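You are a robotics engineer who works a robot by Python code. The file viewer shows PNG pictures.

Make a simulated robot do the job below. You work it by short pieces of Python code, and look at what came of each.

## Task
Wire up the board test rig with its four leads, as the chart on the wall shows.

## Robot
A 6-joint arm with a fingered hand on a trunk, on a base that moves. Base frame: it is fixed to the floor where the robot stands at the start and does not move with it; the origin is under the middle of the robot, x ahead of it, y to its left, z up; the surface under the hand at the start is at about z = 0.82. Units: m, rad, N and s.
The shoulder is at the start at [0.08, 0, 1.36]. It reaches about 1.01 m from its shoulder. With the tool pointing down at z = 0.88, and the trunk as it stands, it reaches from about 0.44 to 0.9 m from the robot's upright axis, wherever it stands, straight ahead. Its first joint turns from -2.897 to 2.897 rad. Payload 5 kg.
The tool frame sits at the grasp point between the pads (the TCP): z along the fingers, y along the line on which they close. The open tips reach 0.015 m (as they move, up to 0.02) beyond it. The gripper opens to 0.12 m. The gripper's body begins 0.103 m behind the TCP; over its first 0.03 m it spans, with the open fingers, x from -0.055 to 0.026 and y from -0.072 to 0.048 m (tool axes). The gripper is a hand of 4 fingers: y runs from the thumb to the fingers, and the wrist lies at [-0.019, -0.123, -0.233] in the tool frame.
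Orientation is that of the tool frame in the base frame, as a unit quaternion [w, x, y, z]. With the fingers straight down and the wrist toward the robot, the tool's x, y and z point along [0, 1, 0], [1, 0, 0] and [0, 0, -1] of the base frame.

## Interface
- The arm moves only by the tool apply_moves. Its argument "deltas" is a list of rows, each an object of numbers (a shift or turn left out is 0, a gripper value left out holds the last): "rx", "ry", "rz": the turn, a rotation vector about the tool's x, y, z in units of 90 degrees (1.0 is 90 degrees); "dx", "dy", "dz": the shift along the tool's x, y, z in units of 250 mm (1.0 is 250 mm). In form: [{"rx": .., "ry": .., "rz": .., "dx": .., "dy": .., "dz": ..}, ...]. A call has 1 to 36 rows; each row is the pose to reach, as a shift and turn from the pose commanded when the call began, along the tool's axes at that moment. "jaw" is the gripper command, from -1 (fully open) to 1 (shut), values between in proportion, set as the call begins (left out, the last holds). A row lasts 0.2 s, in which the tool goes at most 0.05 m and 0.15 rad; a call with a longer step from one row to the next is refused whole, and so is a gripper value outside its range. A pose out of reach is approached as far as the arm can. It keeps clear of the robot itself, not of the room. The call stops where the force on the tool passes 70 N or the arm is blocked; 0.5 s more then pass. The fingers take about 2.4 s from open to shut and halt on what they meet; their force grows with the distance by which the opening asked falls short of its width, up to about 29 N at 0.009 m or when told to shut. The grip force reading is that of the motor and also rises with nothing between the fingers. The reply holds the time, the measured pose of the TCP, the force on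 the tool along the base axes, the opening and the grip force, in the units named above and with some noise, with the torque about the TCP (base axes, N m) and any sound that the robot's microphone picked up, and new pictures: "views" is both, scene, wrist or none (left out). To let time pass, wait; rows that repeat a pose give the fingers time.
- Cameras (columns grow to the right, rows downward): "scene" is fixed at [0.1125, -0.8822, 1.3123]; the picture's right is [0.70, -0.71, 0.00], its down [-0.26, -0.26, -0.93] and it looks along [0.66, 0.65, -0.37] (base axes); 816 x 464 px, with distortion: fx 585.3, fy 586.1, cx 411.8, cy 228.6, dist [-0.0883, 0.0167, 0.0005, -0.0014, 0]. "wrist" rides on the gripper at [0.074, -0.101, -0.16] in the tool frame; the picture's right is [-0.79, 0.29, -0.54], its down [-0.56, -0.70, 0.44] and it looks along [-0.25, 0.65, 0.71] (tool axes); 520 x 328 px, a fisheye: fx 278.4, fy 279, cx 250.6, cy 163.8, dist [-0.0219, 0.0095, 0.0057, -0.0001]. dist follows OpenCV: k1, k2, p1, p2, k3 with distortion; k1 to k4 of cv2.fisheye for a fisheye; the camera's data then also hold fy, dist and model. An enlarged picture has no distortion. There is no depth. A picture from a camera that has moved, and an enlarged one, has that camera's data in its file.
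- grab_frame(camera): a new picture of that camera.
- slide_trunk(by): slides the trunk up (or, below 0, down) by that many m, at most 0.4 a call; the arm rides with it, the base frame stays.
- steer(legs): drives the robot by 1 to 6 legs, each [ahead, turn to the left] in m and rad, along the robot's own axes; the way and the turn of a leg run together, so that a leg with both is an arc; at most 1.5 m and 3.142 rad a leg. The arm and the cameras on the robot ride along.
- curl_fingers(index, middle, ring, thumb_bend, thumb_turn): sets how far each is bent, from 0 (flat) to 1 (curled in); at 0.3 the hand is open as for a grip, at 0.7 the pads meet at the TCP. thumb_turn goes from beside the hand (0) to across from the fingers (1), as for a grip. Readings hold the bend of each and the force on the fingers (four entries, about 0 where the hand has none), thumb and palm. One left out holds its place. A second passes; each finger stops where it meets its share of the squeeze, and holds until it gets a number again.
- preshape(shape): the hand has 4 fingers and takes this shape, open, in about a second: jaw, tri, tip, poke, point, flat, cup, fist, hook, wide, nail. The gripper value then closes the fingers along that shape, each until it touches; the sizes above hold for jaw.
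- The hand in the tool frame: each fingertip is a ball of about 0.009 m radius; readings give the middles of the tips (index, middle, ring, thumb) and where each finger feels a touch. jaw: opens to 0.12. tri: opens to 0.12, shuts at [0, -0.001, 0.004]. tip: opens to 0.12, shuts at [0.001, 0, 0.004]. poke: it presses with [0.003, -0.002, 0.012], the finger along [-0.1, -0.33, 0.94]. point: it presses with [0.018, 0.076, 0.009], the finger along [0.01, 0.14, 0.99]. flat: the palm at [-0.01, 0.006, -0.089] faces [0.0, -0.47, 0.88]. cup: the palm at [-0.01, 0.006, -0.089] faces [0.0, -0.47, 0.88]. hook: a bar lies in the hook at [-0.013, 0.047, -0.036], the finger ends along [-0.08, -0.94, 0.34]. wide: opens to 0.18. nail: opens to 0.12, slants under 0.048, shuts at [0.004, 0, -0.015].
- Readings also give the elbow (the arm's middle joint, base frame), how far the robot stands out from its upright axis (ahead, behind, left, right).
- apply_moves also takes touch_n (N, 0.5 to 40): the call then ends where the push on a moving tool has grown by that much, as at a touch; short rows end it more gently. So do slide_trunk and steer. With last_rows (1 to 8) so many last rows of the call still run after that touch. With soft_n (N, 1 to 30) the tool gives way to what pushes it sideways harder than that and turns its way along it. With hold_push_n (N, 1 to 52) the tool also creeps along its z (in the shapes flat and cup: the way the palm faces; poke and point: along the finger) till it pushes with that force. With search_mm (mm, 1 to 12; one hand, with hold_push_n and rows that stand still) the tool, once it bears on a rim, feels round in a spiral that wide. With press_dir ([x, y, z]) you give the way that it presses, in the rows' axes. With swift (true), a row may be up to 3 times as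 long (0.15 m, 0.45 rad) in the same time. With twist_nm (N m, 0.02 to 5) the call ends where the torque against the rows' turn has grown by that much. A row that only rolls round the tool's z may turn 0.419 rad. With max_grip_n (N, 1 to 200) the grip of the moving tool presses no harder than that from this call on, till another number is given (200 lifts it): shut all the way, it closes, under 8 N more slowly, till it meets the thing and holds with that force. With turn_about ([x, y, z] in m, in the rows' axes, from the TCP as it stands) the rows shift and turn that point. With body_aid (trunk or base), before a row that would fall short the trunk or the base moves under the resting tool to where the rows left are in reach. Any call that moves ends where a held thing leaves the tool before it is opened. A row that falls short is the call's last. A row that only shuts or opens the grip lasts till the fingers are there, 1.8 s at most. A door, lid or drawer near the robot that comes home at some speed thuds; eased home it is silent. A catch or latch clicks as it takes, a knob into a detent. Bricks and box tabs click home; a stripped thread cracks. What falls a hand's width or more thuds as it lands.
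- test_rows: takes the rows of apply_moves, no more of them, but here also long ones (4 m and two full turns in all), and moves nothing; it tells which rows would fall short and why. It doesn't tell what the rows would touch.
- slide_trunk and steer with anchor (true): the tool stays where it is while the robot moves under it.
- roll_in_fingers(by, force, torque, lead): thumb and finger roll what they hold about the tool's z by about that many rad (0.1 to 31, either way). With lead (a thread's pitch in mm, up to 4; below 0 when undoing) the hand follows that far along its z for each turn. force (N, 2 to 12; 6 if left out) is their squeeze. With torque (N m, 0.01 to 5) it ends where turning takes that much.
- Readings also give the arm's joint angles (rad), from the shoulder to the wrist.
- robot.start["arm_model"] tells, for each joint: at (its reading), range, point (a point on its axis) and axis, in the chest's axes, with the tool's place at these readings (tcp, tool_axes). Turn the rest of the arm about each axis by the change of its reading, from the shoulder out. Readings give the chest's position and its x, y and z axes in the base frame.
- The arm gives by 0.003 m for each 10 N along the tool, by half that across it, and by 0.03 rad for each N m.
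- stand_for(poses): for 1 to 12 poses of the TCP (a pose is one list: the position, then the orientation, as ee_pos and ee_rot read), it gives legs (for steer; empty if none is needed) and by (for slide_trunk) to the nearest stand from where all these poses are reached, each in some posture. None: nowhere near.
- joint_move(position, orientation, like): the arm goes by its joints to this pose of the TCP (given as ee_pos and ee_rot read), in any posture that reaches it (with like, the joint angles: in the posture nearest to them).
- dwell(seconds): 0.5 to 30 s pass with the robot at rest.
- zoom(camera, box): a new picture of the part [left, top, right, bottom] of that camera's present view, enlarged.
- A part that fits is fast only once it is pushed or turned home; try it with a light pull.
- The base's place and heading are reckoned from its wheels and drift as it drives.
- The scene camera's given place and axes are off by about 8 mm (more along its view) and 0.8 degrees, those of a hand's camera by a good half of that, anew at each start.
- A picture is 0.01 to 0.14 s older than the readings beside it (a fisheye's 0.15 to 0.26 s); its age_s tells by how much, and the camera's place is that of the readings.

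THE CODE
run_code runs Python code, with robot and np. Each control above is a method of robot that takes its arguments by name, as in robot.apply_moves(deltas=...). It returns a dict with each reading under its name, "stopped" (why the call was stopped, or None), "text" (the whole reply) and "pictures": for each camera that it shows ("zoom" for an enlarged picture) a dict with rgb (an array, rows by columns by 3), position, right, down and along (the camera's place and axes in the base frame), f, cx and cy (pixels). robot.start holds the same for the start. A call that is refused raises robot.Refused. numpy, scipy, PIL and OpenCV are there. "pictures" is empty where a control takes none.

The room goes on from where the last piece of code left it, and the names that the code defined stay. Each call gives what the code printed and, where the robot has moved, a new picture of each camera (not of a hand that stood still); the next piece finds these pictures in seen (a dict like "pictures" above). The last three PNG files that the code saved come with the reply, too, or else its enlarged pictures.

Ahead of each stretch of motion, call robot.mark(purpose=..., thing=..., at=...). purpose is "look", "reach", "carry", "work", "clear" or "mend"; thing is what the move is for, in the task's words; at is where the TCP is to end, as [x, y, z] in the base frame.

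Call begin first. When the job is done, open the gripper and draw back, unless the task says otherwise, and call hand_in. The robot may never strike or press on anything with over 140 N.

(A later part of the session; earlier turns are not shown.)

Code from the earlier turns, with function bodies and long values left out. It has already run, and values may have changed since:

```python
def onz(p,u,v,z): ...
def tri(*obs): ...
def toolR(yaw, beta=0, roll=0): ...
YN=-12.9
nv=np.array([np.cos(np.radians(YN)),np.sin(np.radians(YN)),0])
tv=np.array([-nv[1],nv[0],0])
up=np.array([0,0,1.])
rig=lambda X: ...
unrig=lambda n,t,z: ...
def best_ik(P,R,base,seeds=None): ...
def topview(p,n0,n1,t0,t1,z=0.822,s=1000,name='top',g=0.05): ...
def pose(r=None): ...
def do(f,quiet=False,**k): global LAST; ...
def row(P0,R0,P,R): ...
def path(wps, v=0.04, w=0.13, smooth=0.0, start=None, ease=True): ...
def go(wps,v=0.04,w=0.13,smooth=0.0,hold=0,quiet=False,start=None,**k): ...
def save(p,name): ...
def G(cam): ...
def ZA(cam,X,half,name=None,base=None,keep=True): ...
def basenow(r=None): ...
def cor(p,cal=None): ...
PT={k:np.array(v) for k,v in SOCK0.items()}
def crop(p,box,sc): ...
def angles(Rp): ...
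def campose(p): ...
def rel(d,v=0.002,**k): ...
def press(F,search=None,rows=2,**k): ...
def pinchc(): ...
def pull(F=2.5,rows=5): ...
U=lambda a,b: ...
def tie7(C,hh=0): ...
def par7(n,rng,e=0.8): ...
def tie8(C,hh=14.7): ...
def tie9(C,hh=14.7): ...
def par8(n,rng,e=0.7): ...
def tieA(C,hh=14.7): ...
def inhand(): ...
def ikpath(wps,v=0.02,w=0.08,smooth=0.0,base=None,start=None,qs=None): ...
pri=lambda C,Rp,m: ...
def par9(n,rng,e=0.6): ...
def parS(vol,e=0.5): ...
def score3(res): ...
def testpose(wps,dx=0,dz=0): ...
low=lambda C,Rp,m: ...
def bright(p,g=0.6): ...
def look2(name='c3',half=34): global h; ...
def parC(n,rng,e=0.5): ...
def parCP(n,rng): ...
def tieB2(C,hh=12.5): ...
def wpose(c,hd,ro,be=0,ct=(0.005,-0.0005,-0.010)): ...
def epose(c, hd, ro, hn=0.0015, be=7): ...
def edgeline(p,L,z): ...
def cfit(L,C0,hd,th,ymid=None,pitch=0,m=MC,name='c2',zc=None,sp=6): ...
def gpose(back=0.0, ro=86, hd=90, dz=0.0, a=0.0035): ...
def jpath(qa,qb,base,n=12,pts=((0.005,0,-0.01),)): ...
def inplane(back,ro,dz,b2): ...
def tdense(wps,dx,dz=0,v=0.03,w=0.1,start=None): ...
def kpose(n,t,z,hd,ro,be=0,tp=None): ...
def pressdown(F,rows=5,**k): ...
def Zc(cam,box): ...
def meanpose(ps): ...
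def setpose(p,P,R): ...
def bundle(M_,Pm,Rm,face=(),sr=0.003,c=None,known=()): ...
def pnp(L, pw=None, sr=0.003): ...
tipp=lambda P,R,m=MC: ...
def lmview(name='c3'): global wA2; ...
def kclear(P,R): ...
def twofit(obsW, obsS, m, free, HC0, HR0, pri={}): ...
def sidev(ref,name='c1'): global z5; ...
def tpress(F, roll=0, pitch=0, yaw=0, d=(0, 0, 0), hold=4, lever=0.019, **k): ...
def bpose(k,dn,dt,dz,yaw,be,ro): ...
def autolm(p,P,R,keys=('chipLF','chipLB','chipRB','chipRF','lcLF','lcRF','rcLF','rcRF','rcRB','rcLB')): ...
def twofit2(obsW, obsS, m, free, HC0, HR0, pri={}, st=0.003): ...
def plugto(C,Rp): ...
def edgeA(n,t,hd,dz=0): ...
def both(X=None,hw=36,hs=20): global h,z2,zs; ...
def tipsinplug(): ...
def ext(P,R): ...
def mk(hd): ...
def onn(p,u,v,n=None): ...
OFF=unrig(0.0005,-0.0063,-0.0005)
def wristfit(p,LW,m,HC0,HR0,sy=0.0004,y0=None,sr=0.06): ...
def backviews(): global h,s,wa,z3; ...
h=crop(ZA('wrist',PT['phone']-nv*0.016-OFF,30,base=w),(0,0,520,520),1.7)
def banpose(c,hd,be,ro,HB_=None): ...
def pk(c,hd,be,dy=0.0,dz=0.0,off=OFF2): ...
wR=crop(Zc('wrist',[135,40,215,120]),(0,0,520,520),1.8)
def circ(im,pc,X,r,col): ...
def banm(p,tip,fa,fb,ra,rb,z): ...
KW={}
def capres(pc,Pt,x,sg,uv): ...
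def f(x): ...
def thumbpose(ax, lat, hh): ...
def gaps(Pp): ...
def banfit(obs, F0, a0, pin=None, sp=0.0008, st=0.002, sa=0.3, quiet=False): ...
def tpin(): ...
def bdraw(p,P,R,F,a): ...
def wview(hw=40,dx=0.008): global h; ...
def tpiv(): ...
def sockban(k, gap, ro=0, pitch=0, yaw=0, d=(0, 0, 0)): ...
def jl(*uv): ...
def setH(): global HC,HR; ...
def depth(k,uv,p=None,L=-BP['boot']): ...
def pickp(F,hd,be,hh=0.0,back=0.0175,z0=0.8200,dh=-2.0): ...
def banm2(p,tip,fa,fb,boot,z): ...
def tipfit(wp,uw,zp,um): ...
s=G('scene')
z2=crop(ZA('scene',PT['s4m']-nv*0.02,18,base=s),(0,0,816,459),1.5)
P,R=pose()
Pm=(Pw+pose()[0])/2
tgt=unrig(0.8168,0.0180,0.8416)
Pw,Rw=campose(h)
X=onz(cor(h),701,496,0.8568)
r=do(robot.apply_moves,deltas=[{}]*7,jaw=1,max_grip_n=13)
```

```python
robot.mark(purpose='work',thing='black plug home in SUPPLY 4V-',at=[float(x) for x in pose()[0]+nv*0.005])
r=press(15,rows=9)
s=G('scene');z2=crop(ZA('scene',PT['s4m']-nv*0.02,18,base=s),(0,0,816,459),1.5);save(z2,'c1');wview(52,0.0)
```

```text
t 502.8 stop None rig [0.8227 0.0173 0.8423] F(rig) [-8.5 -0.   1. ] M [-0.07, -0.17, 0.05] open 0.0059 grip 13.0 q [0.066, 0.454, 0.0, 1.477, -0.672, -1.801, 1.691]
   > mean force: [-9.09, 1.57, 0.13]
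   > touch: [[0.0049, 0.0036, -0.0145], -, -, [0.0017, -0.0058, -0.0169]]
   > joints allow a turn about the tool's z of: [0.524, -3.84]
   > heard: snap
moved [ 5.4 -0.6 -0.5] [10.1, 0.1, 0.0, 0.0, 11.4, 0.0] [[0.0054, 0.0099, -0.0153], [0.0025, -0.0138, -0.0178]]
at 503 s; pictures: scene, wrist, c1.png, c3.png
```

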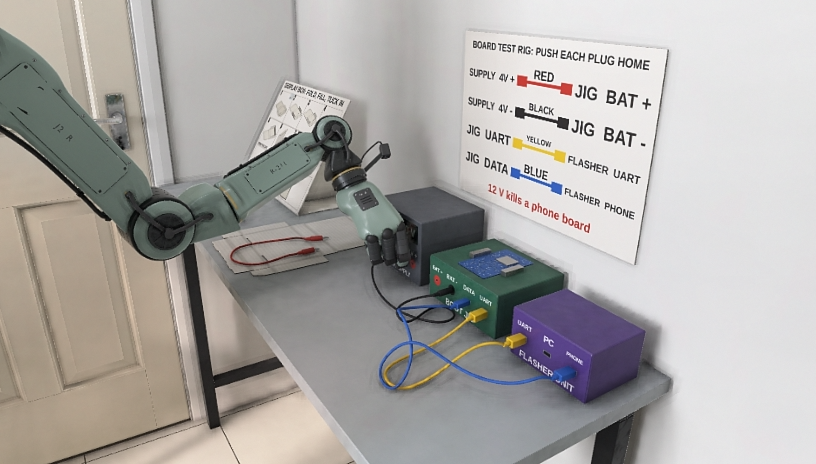

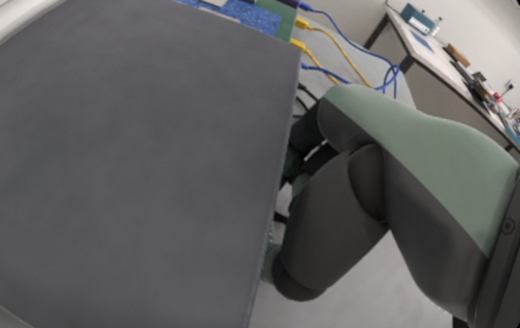

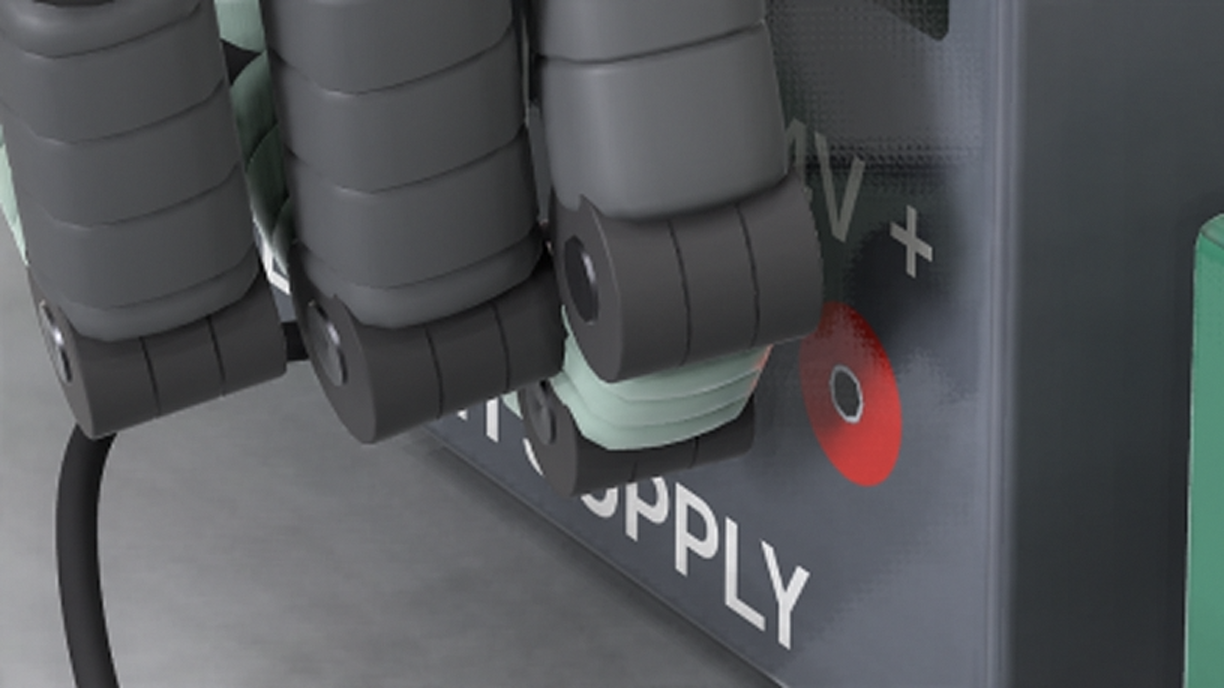

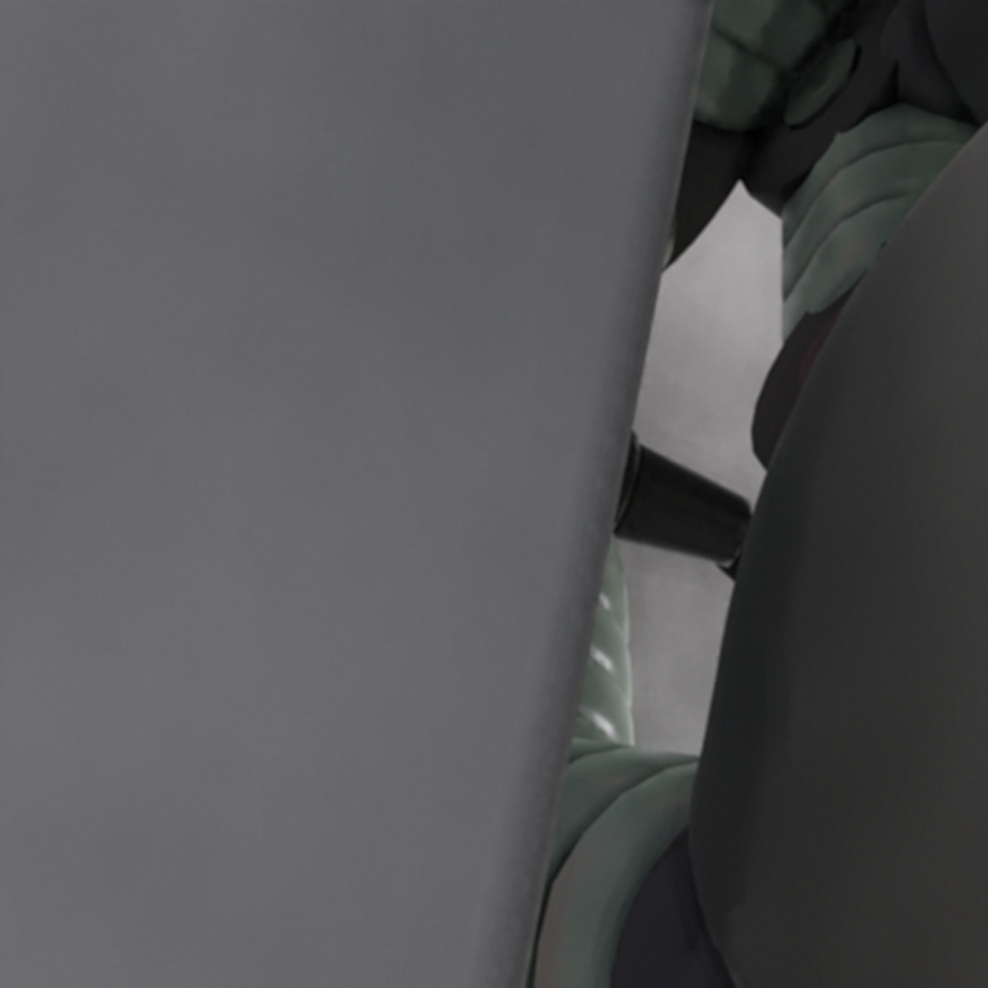

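```python
r=pull(2.5,rows=8)
b=basenow();print(b)
F_r1=KW['r1'][0]+unrig(0.01325,0.0007,0);hd_r1=3.0
tests={'r1':pickp(F_r1,hd_r1,13,0,z0=0.8225),'r1h':pickp(F_r1,hd_r1,13,0.05,z0=0.8225),'mid':(unrig(0.75,0.03,0.89),toolR(YN-4,18,-5))}
BF,BA=np.array([0.0205,-0.003,-0.009]),np.array([0.975,-0.08,0.2]);BA/=np.linalg.norm(BA)
for k,ro in (('batp',12),('s4p',-12)):
    p_,R_=sockban(k,-0.0137,ro,0,-1);tests[k]=(p_-OFF,R_);p_,R_=sockban(k,0.034,ro,8,-1);tests[k+'_h']=(p_-OFF,R_)
for hd in (20,50,80): tests['r2_%d'%hd]=pickp(unrig(0.73,0.22,0.828),hd,12,0,z0=0.8225)
for dz in (0,0.04,0.07,0.10):
    print('dz',dz)
    for k,(p_,R_) in tests.items():
        q,e=best_ik(p_,R_,(b[0],b[1],b[2],b[3]+dz));print('   %-7s'%k,q.round(2),'%.3f'%e)
```

```text
t 504.6 stop None rig [0.8214 0.0191 0.8424] F(rig) [ 2.   1.4 -0.2] M [-0.01, 0.01, -0.01] open 0.0057 grip 12.9 q [0.065, 0.447, 0.0, 1.492, -0.674, -1.806, 1.686]
   > mean force: [1.28, -0.04, -0.15]
   > touch: [[0.0053, 0.0038, -0.015], -, -, [0.0039, -0.0071, -0.0171]]
   > joints allow a turn about the tool's z of: [0.349, -3.84]
moved [-1.3  1.7  0.1] [[0.0054, 0.0099, -0.0153], [0.0033, -0.0133, -0.0161]]
(0.1456, 0.0025, np.float64(0.0028999918703743553), 1.3319)
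dz 0
   r1      [-0.33  0.33  0.    1.6  -0.73 -2.    1.9 ] 0.000
   r1h     [-0.32  0.33  0.    1.7  -0.77 -2.01  1.81] 0.025
   mid     [-0.04  0.29  0.    1.81 -0.86 -1.93  1.61] 0.000
   batp    [ 0.19  0.45  0.    1.4  -0.88 -1.68  1.58] 0.000
   batp_h  [ 0.19  0.26  0.    1.64 -0.88 -1.63  1.64] 0.000
   s4p     [ 0.21  0.48  0.    1.51 -0.48 -1.85  1.6 ] 0.000
   s4p_h   [ 0.21  0.28  0.    1.78 -0.47 -1.79  1.64] 0.000
   r2_20   [-0.35  0.25  0.    1.71 -0.71 -1.87  1.66] 0.000
   r2_50   [-0.24  0.11  0.    1.9  -0.53 -1.57  1.15] 0.000
   r2_80   [-0.05  0.07  0.    1.95 -0.14 -1.36  0.54] 0.000
dz 0.04
   r1      [-0.33  0.31  0.    1.51 -0.7  -1.92  1.98] 0.000
   r1h     [-0.33  0.33  0.    1.62 -0.74 -2.01  1.88] 0.003
   mid     [-0.04  0.26  0.    1.74 -0.83 -1.86  1.7 ] 0.000
   batp    [ 0.19  0.44  0.    1.3  -0.87 -1.61  1.66] 0.000
   batp_h  [ 0.19  0.25  0.    1.55 -0.88 -1.56  1.73] 0.000
   s4p     [ 0.21  0.45  0.    1.44 -0.46 -1.76  1.65] 0.000
   s4p_h   [ 0.21  0.25  0.    1.7  -0.46 -1.69  1.69] 0.000
   r2_20   [-0.35  0.23  0.    1.62 -0.69 -1.79  1.73] 0.000
   r2_50   [-0.24  0.08  0.    1.81 -0.53 -1.47  1.21] 0.000
   r2_80   [-0.05  0.04  0.    1.86 -0.15 -1.24  0.56] 0.000
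dz 0.07
   r1      [-0.33  0.3   0.    1.43 -0.69 -1.85  2.03] 0.000
   r1h     [-0.33  0.32  0.    1.55 -0.72 -1.96  1.94] 0.000
   mid     [-0.04  0.24  0.    1.68 -0.82 -1.8   1.76] 0.000
   batp    [ 0.19  0.44  0.    1.22 -0.87 -1.55  1.73] 0.000
   batp_h  [ 0.19  0.24  0.    1.47 -0.88 -1.5   1.79] 0.000
   s4p     [ 0.21  0.44  0.    1.37 -0.46 -1.68  1.69] 0.000
   s4p_h   [ 0.21  0.23  0.    1.63 -0.46 -1.61  1.72] 0.000
   r2_20   [-0.35  0.22  0.    1.54 -0.68 -1.72  1.78] 0.000
   r2_50   [-0.24  0.07  0.    1.74 -0.54 -1.39  1.26] 0.000
   r2_80   [-0.05  0.03  0.    1.79 -0.15 -1.16  0.58] 0.000
dz 0.1
   r1      [-0.33  0.3   0.    1.34 -0.67 -1.78  2.09] 0.000
   r1h     [-0.33  0.31  0.    1.48 -0.7  -1.89  1.99] 0.000
   mid     [-0.04  0.23  0.    1.61 -0.8  -1.74  1.82] 0.000
   batp    [ 0.19  0.44  0.    1.12 -0.88 -1.49  1.8 ] 0.000
   batp_h  [ 0.19  0.24  0.    1.38 -0.89 -1.45  1.86] 0.000
   s4p     [ 0.21  0.43  0.    1.29 -0.46 -1.61  1.72] 0.000
   s4p_h   [ 0.21  0.22  0.    1.56 -0.46 -1.54  1.76] 0.000
   r2_20   [-0.35  0.22  0.    1.46 -0.68 -1.65  1.84] 0.000
   r2_50   [-0.24  0.07  0.    1.66 -0.54 -1.32  1.3 ] 0.000
   r2_80   [-0.05  0.02  0.    1.71 -0.16 -1.07  0.59] 0.000
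at 505 s; pictures: scene, wrist
```

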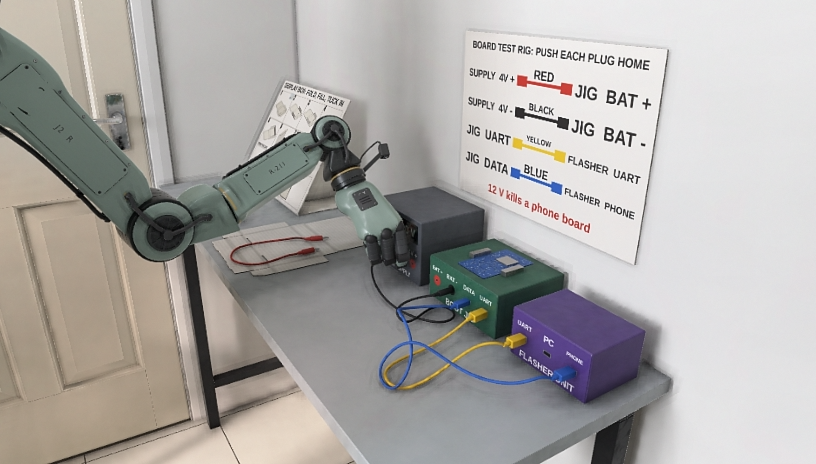

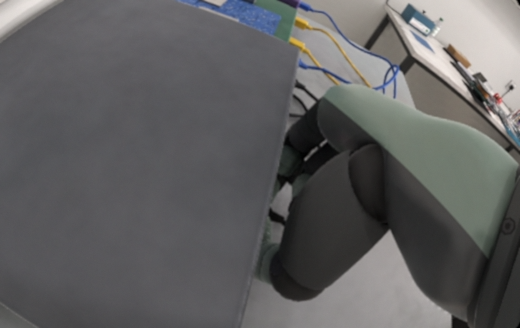

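```python
s=G('scene');print([rig(onz(cor(s),*uv,0.82)) for uv in ((300,215),(243,178))])
r=press(4,rows=4)
robot.mark(purpose='clear',thing='black plug in SUPPLY 4V-',at=[float(x) for x in pose()[0]+up*0.06])
P,R=pose()
r=do(robot.apply_moves,deltas=[{},{},row(P,R,P-nv*0.002,R)],jaw=0.68);print(r['finger forces'],r['fingertips'][::3])
r=do(robot.slide_trunk,by=0.06);print(r['chest position'])
hov=pickp(F_r1,hd_r1,13,0.022,z0=0.8225)
P,R=pose()
W=[(unrig(0.785,0.06,0.898),toolR(YN-2,14,0)),(hov[0]+unrig(0.008,-0.02,0.025),toolR(YN+1,13.5,0)),hov]
ikpath(W,v=0.025,w=0.1,smooth=0.8)
pl=path(W,0.025,0.1,0.8,None);t_=robot.test_rows(deltas=[row(P,R,p_,R_) for p_,R_ in pl])['text'][:160];print(t_)
if 'every' in t_ and not r['stopped']:
    robot.mark(purpose='reach',thing='red lead, first plug',at=[float(x) for x in pickp(F_r1,hd_r1,13,0,z0=0.8225)[0]])
    r=go(W,v=0.025,w=0.1,smooth=0.8,hold=1);cur=hov
    both(F_r1+up*0.004-nv*0.010,46,24)
    z4=crop(ZA('scene',PT['s4m']-nv*0.02,16),(0,0,816,459),1.3);save(z4,'c2')
```

```text
[array([0.8004, 0.4157, 0.82  ]), array([0.7782, 0.7922, 0.82  ])]
t 505.5 stop None rig [0.8209 0.0195 0.8425] F(rig) [-5.4  1.2  0.1] M [-0.03, -0.08, 0.03] open 0.0058 grip 12.9 q [0.066, 0.452, 0.0, 1.482, -0.674, -1.803, 1.689]
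   > mean force: [-1.14, 1.33, 0.15]
   > touch: [[0.0048, 0.0042, -0.0153], -, -, [0.0027, -0.0056, -0.0166]]
   > joints allow a turn about the tool's z of: [0.349, -3.84]
moved [-0.5  0.5  0.1] [10.5, 0.1, 0.0, 0.0, 11.3, 0.0] [[0.0054, 0.0099, -0.0153], [0.0032, -0.0135, -0.0182]]
t 508.1 stop None rig [0.8217 0.0173 0.8434] F(rig) [-0.2  0.8  0.1] M [-0.02, 0.01, 0.03] open 0.0204 grip 0.0 q [0.065, 0.449, 0.0, 1.489, -0.674, -1.805, 1.688]
   > joints allow a turn about the tool's z of: [0.349, -3.84]
[0.0, 0.0, 0.0, 0.0, 0.1, 0.0] [[0.0043, 0.0192, -0.0143], [0.0029, -0.0186, -0.0171]]
t 509.4 stop None rig [0.8214 0.0183 0.9025] F(rig) [-0.1 -0.3 -0.5] M [-0.02, 0.04, -0.01] open 0.0205 grip 0.1 q [0.065, 0.45, 0.0, 1.487, -0.674, -1.806, 1.688]
[0.1448, 0.0016, 1.3916]
rows 11 maxerr 0.0000 qmin [-0.33  0.31  0.    1.51 -0.73 -1.94  1.69] qmax [ 0.05  0.43  0.    1.6  -0.68 -1.82  1.97] maxstep 0.05 elbow low z,n [1.016 0.358]
every row is in reach
fingertips at the last pose, as now bent (base frame): [[0.739, 0.013, 0.855], [0.72, 0.04, 0.892], [0.698, 0.049, 0.896], [0.745, 0.05, 0
t 512.2 stop None rig [0.7163 0.1978 0.8387] F(rig) [-0.   0.5 -0.1] M [0.02, 0.0, -0.01] open 0.0205 grip 0.1 q [-0.335, 0.316, 0.0, 1.499, -0.707, -1.925, 1.972]
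   > joints allow a turn about the tool's z of: [0.175, -4.014]
[[0.0043, 0.0192, -0.0143], [0.0029, -0.0186, -0.0171]] [0.1, 0.0, 0.0, 0.1, 0.1, 0.1] None
at 512 s; pictures: scene, wrist, c3.png, c1.png, c2.png
```

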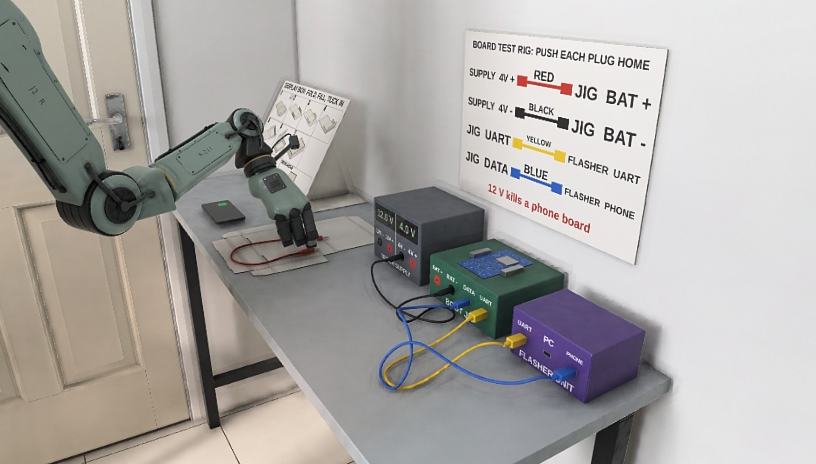

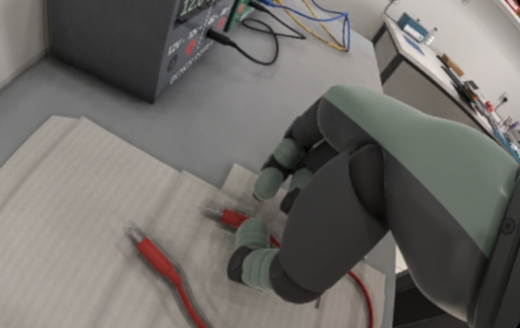

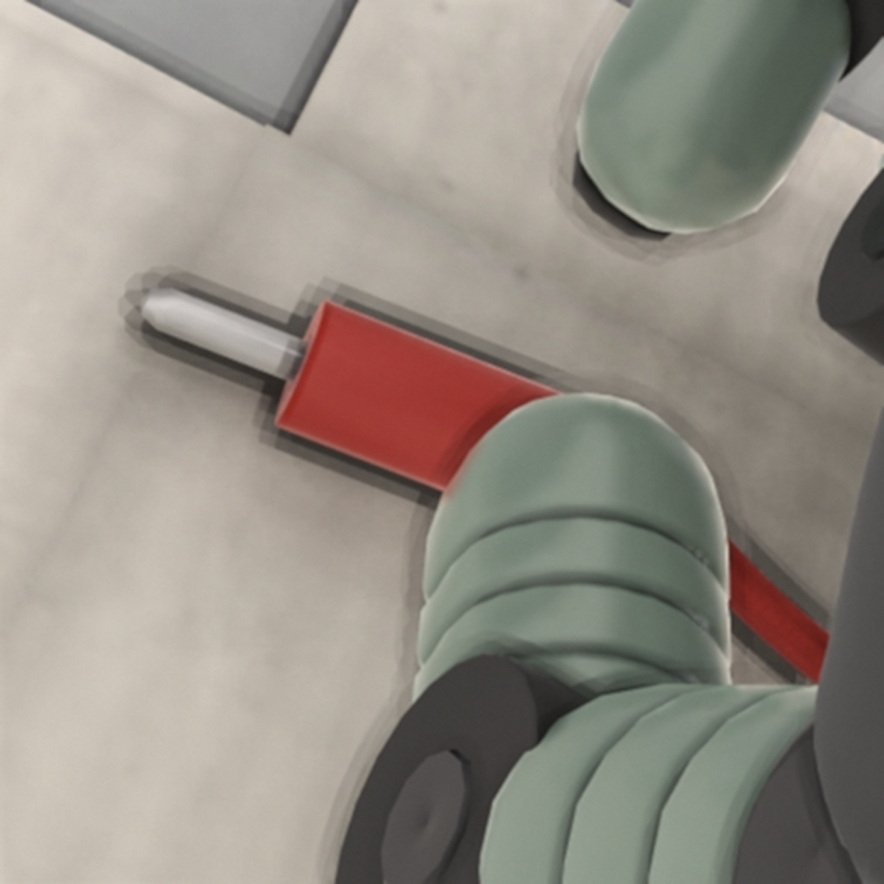

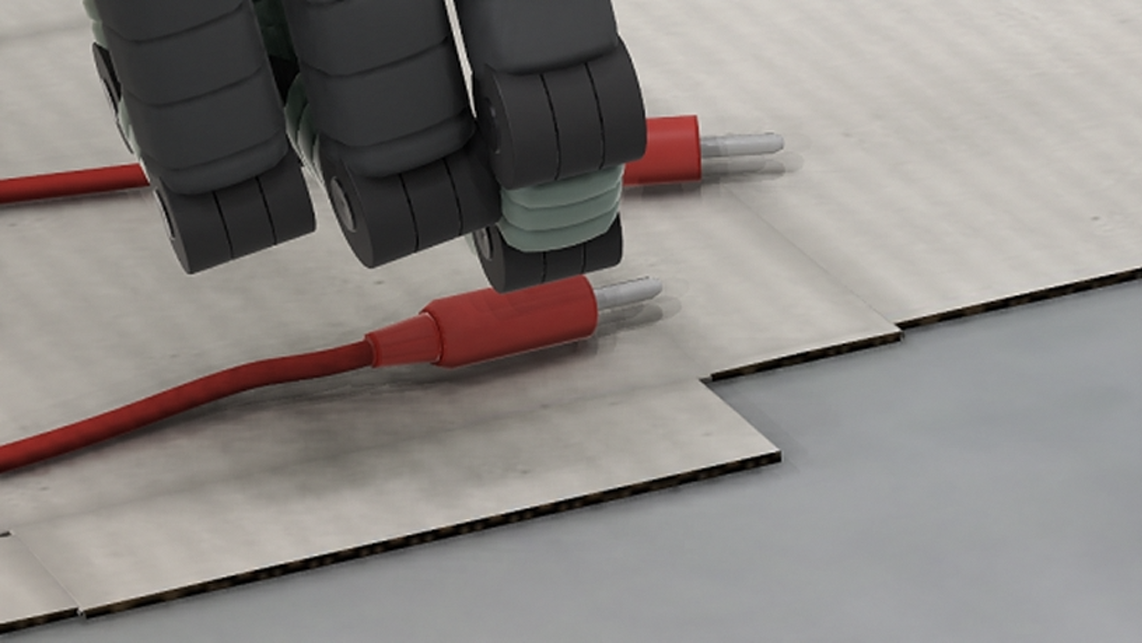

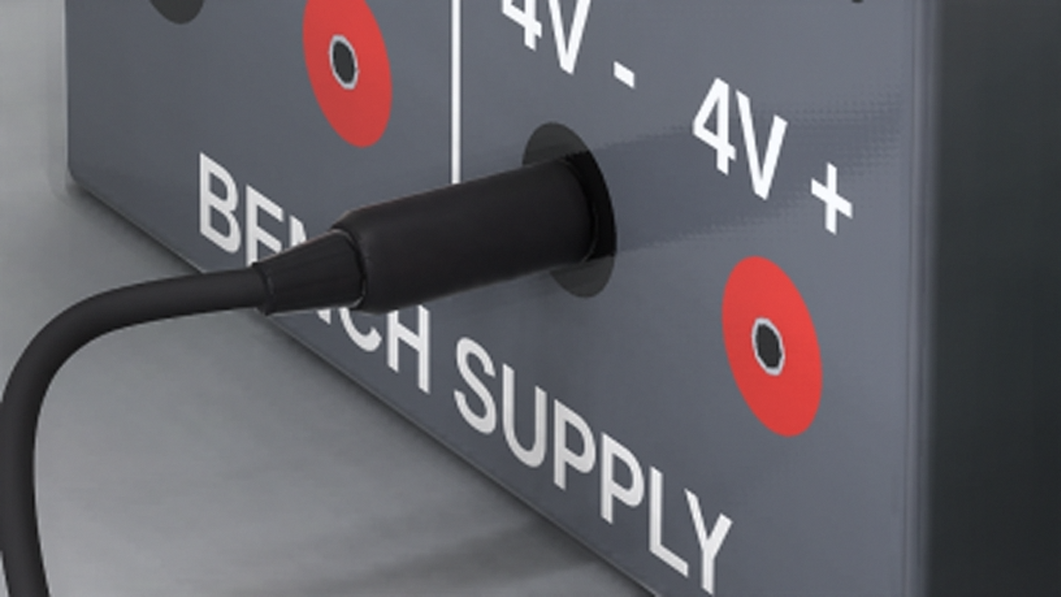

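```python
depth('s4m',(261,289),z4)
Pw,Rw=campose(h);print(rig(Pw),rig(pose()[0]))
for z in (0.827,0.8278,0.8285):
    T=onz(cor(h),143,303,z);F=(onz(cor(h),327,301,z)+onz(cor(h),277,425,z))/2;E=(onz(cor(h),555,395,z)+onz(cor(h),443,490,z))/2
    Ts=onz(cor(z2),662,285,z);Bs=onz(cor(z2),372,350,z);a_=T-E;b_=Ts-Bs
    print(z,'wrist tip',rig(T),'front',rig(F),'hd %.1f'%np.degrees(np.arctan2(a_@tv,a_@nv)),'scene tip',rig(Ts),'hd %.1f'%np.degrees(np.arctan2(b_@tv,b_@nv)),np.linalg.norm(b_).round(4))
print('card corner',rig(onz(cor(z2),780,451,0.8222)),rig(onz(cor(z2),780,461,0.820)),'notch',rig(onz(cor(z2),702,378,0.8222)),rig(onz(cor(h),291,132,0.8222)))
X,e=tri((cor(h),143,303),(cor(wR),694,692));print('wrist-wrist tip',rig(X),e)
```

```text
gap -0.5 mm, boot off axis (as height) -0.2 mm
[0.7172 0.1967 0.8389] [0.7163 0.1978 0.8387]
0.827 wrist tip [0.7494 0.1986 0.827 ] front [0.7355 0.197  0.827 ] hd 5.9 scene tip [0.7515 0.1917 0.827 ] hd -0.1 0.0482
0.8278 wrist tip [0.7494 0.1991 0.8278] front [0.7356 0.1974 0.8278] hd 5.9 scene tip [0.7507 0.19   0.8278] hd -0.1 0.0481
0.8285 wrist tip [0.7494 0.1995 0.8285] front [0.7357 0.1978 0.8285] hd 5.9 scene tip [0.7501 0.1885 0.8285] hd -0.1 0.048
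card corner [0.7451 0.1353 0.8222] [0.7455 0.1365 0.82  ] notch [0.7463 0.1659 0.8222] [0.7444 0.1742 0.8222]
wrist-wrist tip [0.749  0.1991 0.8271] [0.0006, 0.0006]
at 512 s; pictures: none, as the robot has not moved
```

```python
Fw=unrig(0.7355,0.1971,0.827)
t1=pickp(Fw,3.0,13,0.0006,z0=0.8218,back=0.018);print(rig(t1[0]))
Pm=(Pw+pose()[0])/2
r=go([t1],v=0.006,touch_n=2.5,start=(Pm,Rw))
r=pressdown(3,rows=4)
both(Fw-nv*0.012,46,24)
```

```text
[0.7171 0.1957 0.8172]
t 513.7 stop None rig [0.7155 0.1939 0.8173] F(rig) [ 0.1  0.2 -0.2] M [-0.02, -0.01, 0.02] open 0.0205 grip 0.0 q [-0.326, 0.304, 0.0, 1.456, -0.689, -1.873, 2.011]
   > joints allow a turn about the tool's z of: [0.349, -4.189]
t 514.8 stop None rig [0.7163 0.1944 0.8156] F(rig) [-1.  -0.2  3.1] M [0.04, -0.01, -0.01] open 0.0205 grip 0.0 q [-0.326, 0.304, 0.0, 1.449, -0.688, -1.866, 2.016]
   > mean force: [0.15, 0.39, 1.66]
   > touch: [[0.0011, 0.0158, -0.0073], -, -, [-0.0016, -0.0119, -0.0062]]
   > joints allow a turn about the tool's z of: [0.349, -4.189]
moved [ 0.8  0.5 -1.7]
[[0.0043, 0.0192, -0.0143], [0.0029, -0.0186, -0.0171]] [0.8, 0.1, 0.1, 0.1, 3.0, 0.1] [[0.0011, 0.0158, -0.0073], None, None, [-0.0016, -0.0119, -0.0062]]
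at 515 s; pictures: scene, wrist, c3.png, c1.png
```

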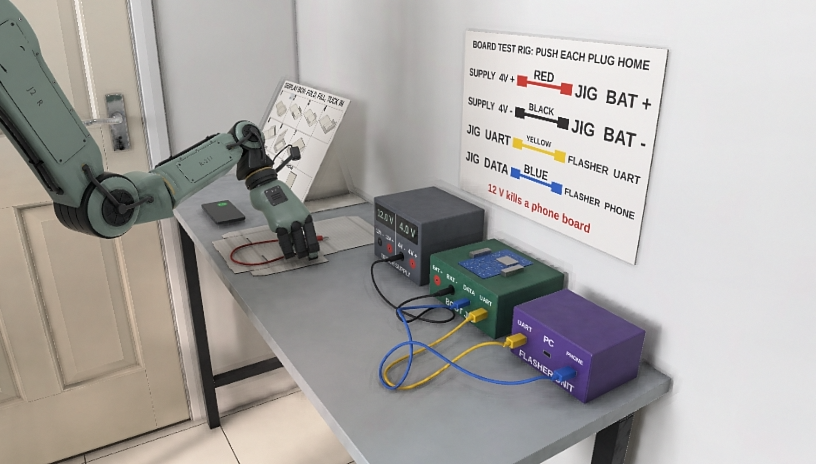

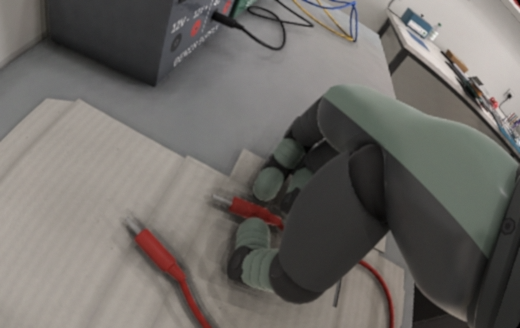

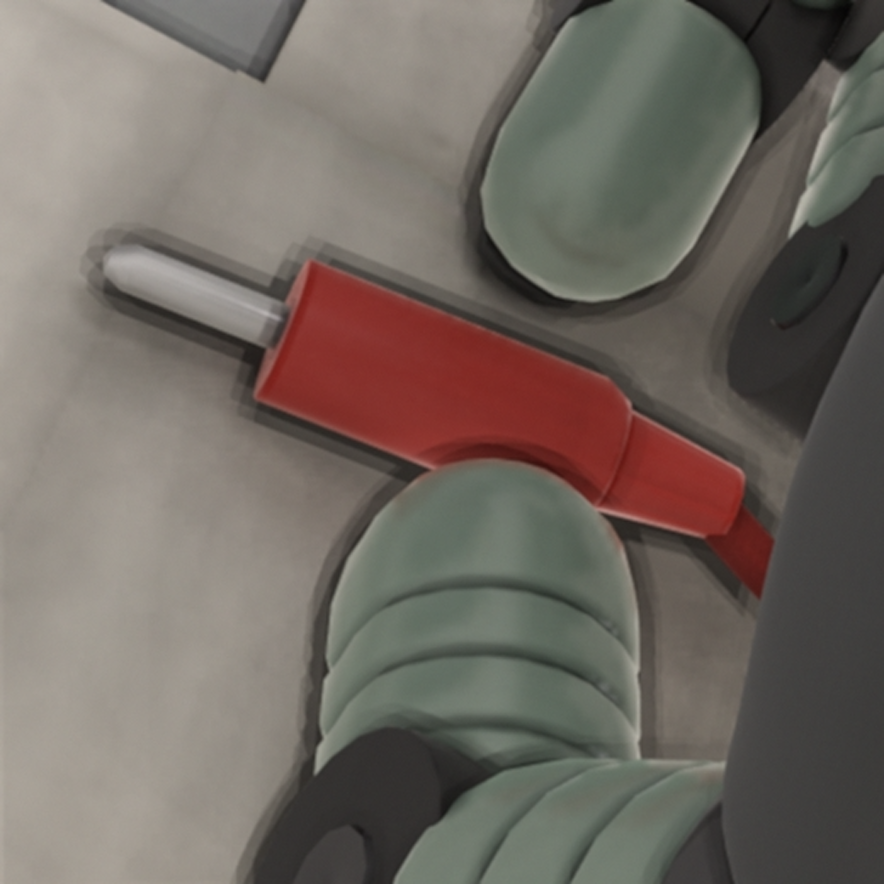

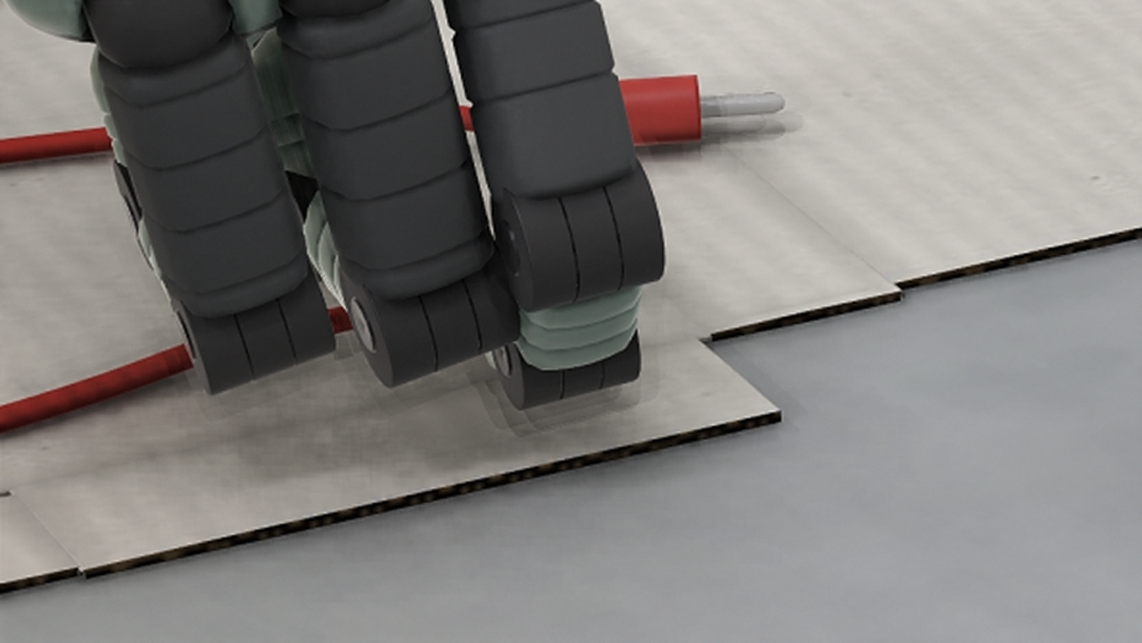

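```python
P,R=pose()
r=do(robot.apply_moves,deltas=[{}]*7,jaw=1.0,max_grip_n=5,hold_push_n=3,press_dir=[float(x) for x in -R.T@up])
print(r['fingertips'][::3],r['finger forces'])
if r['grip_force']>3:
    robot.mark(purpose='carry',thing='red lead, first plug to JIG BAT+',at=[float(x) for x in PT['batp']-nv*0.02])
    r=rel(up*0.013,v=0.004)
    if r.get('touch') and r['touch'][0] and r['touch'][3]:
        r=rel(up*0.005,v=0.002,hold=2,max_grip_n=12)
        both(None,40,16);wview()
else: both(None,40,16)
```

```text
t 516.7 stop None rig [0.7163 0.1948 0.8154] F(rig) [1.  0.  3.3] M [-0.01, 0.0, 0.0] open 0.0055 grip 4.6 q [-0.328, 0.304, 0.0, 1.449, -0.688, -1.866, 2.016]
   > mean force: [0.18, 0.57, 3.18]
   > touch: [[0.0044, 0.0042, -0.0118], -, -, [0.0012, -0.007, -0.0119]]
   > joints allow a turn about the tool's z of: [0.349, -4.189]
[[0.0049, 0.0086, -0.0149], [0.003, -0.0153, -0.017]] [4.6, 0.0, 0.0, 0.0, 5.2, 0.0]
t 518.0 stop None rig [0.7158 0.1929 0.8269] F(rig) [-0.2 -0.1 -0.1] M [-0.02, 0.0, -0.02] open 0.0045 grip 3.5 q [-0.326, 0.305, 0.0, 1.484, -0.695, -1.894, 1.991]
   > touch: [[0.0036, 0.0028, -0.0127], -, -, [0.0034, -0.0073, -0.0145]]
   > joints allow a turn about the tool's z of: [0.175, -4.014]
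t 519.5 stop None rig [0.7172 0.1949 0.8323] F(rig) [-0.7 -0.2 -0.2] M [0.01, 0.02, -0.01] open 0.0044 grip 5.3 q [-0.328, 0.309, 0.0, 1.492, -0.698, -1.904, 1.983]
   > mean force: [-0.33, -0.18, 0.11]
   > touch: [[0.0052, 0.0036, -0.0135], -, -, [0.0027, -0.0073, -0.0141]]
   > joints allow a turn about the tool's z of: [0.175, -4.014]
[[0.0063, 0.0084, -0.0148], [0.0024, -0.0139, -0.0167]] [4.7, 0.1, 0.0, 0.0, 4.7, 0.0] [[0.0052, 0.0036, -0.0135], None, None, [0.0027, -0.0073, -0.0141]]
at 520 s; pictures: scene, wrist, c1.png, c3.png
```

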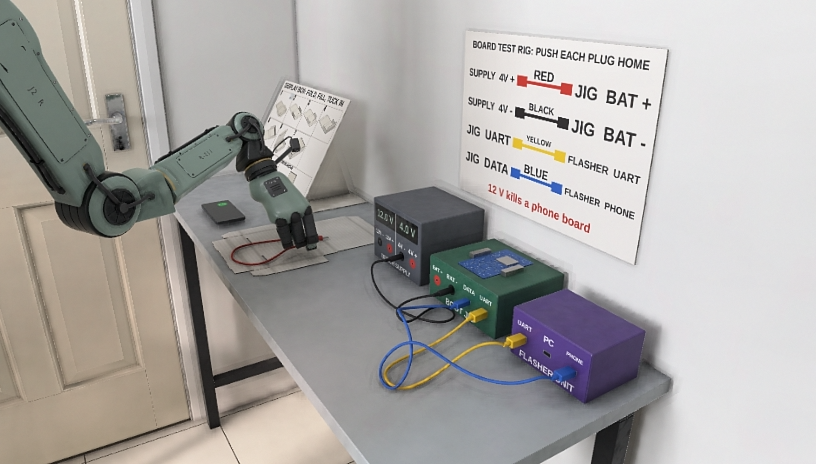

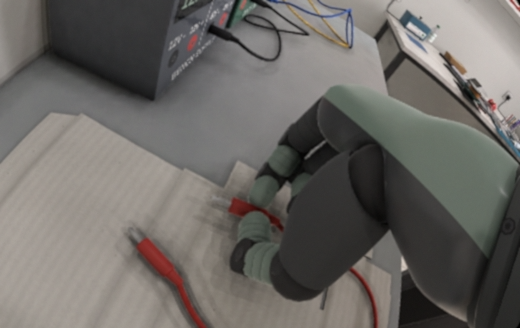

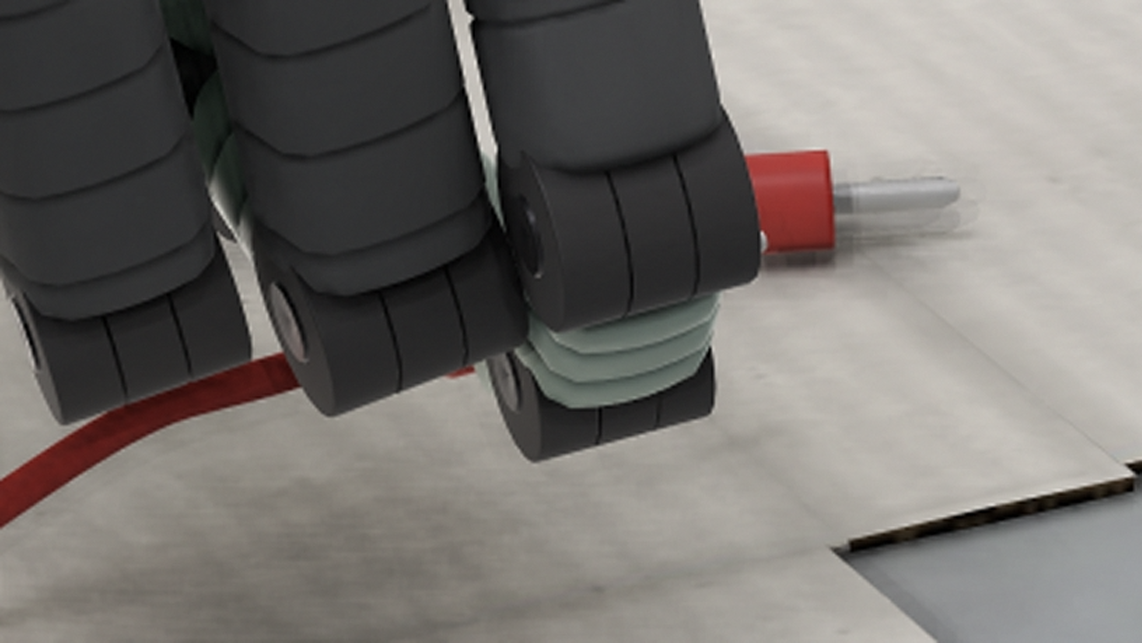

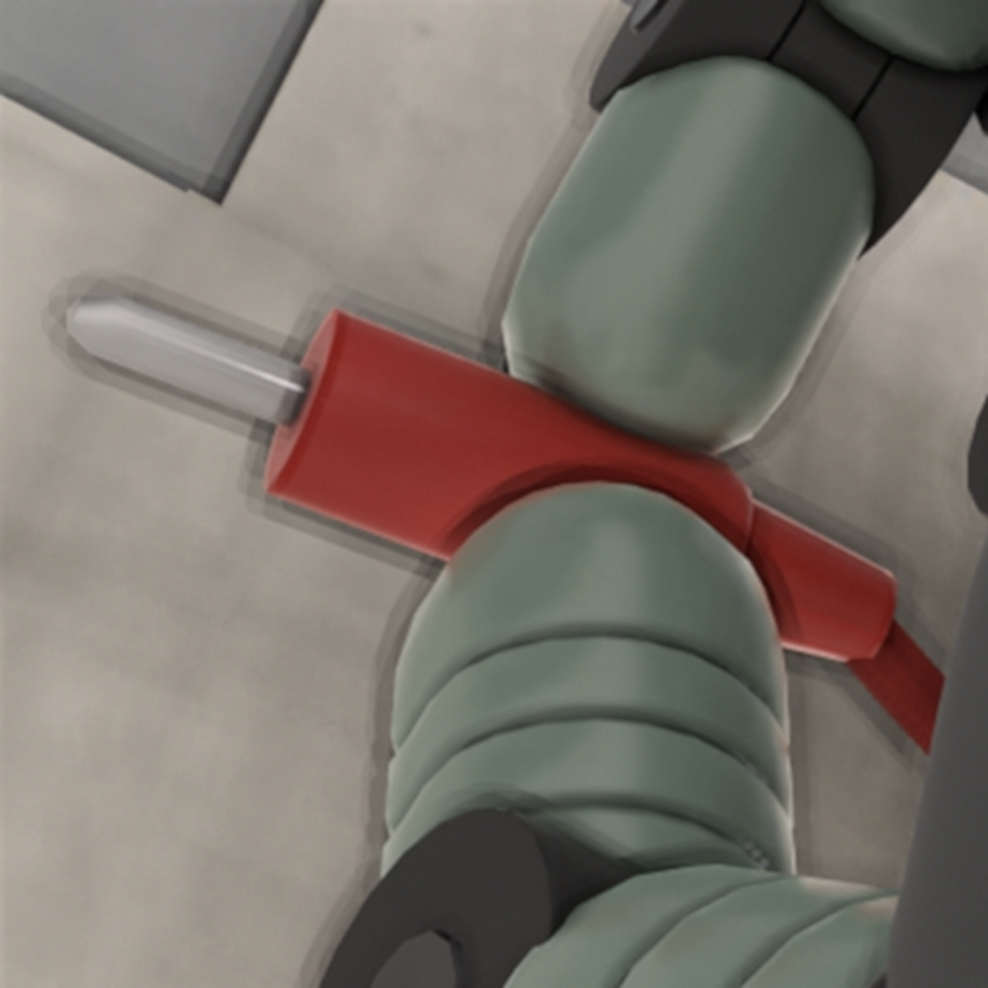

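```python
Pw,Rw=campose(h);print(tpiv())
LW=[('tip',(70,316),0.0002),('rim',(337,311),0.0002),('rim',(266,490),0.0002),('side',(505,373),0.0002),('side',(448,560),0.0002),('boot',(877,617),0.0004)]
LS=[('tip',(765,241),0.0003)]
BF,BA,_=banfit([(h,Pw,Rw,0,LW),(z2,Pw+unrig(0.0019,-0.0083,0),Rw,1,LS)],BF,BA,pin=tpiv(),sp=0.0007,st=0.001)
hv=sockban('batp',0.034,11,8,-1,(0,0,0.006));hv=(hv[0]-OFF,hv[1]);print(rig(hv[0]),angles(hv[1]))
W=[(unrig(0.722,0.175,0.868),toolR(YN+0,14,0)),(unrig(0.745,0.03,0.885),toolR(YN-3,17,-5)),(unrig(0.762,-0.06,0.875),toolR(YN-5,19,-9)),hv]
ikpath(W,v=0.02,w=0.10,smooth=0.9)
P,R=pose();pl=path(W,0.02,0.10,0.9,None);t_=robot.test_rows(deltas=[row(P,R,p_,R_) for p_,R_ in pl])['text'][:100];print(t_)
if 'every' in t_:
    r=go(W,v=0.02,w=0.10,smooth=0.9,hold=1,max_grip_n=12);cur=W[-1]
    print(r['fingertips'][::3],r['finger forces'],r.get('touch'))
    if r.get('touch'): wview()
    s=G('scene');topview(cor(s),0.52,0.88,-0.30,0.42,z=0.824,s=1500,name='top')
    wB=crop(Zc('wrist',[130,90,290,250]),(0,0,520,520),2.0);save(wB,'c2')
```

```text
[ 0.0037 -0.0019 -0.0128]
front(tool) [21.1 -4.  -8.3] left 5.8 up -13.2 sd [0.2  0.34 0.53] [0.9 1.4] shift [-0.6  0.1 -0.4] res [ 0.2 -0.3 -0.6  0.   0.3  0.3  0.7  0.7  0.4 -0.1  0.2 -0.1  0.1 -0.5 -0.5 -0.6  0.2 -0.4  0.1 -0.1]
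[ 0.7742 -0.1016  0.8471] yaw(rig) -4.3 pitch 22.0 left side up 10.0
rows 19 maxerr 0.0000 qmin [-0.32  0.23  0.    1.52 -0.87 -1.95  1.69] qmax [ 0.19  0.31  0.    1.7  -0.71 -1.52  1.97] maxstep 0.05 elbow low z,n [1.003 0.346]
every row is in reach
fingertips at the last pose, as now bent (base frame): [[0.729, -0.278, 0.865]
t 523.8 stop None rig [ 0.7728 -0.1022  0.8478] F(rig) [-0.3  0.4  0.2] M [0.03, 0.03, -0.03] open 0.0031 grip 5.7 q [0.19, 0.23, 0.0, 1.531, -0.876, -1.522, 1.785]
   > touch: [[0.0054, 0.0033, -0.0131], -, -, [0.0033, -0.0071, -0.0139]]
   > joints allow a turn about the tool's z of: [1.396, -4.363]
[[0.0054, 0.009, -0.0149], [0.0024, -0.0139, -0.0167]] [4.7, 0.1, 0.0, 0.0, 4.5, 0.1] [[0.0054, 0.0033, -0.0131], None, None, [0.0033, -0.0071, -0.0139]]
at 524 s; pictures: scene, wrist, c3.png, top.png, c2.png
```

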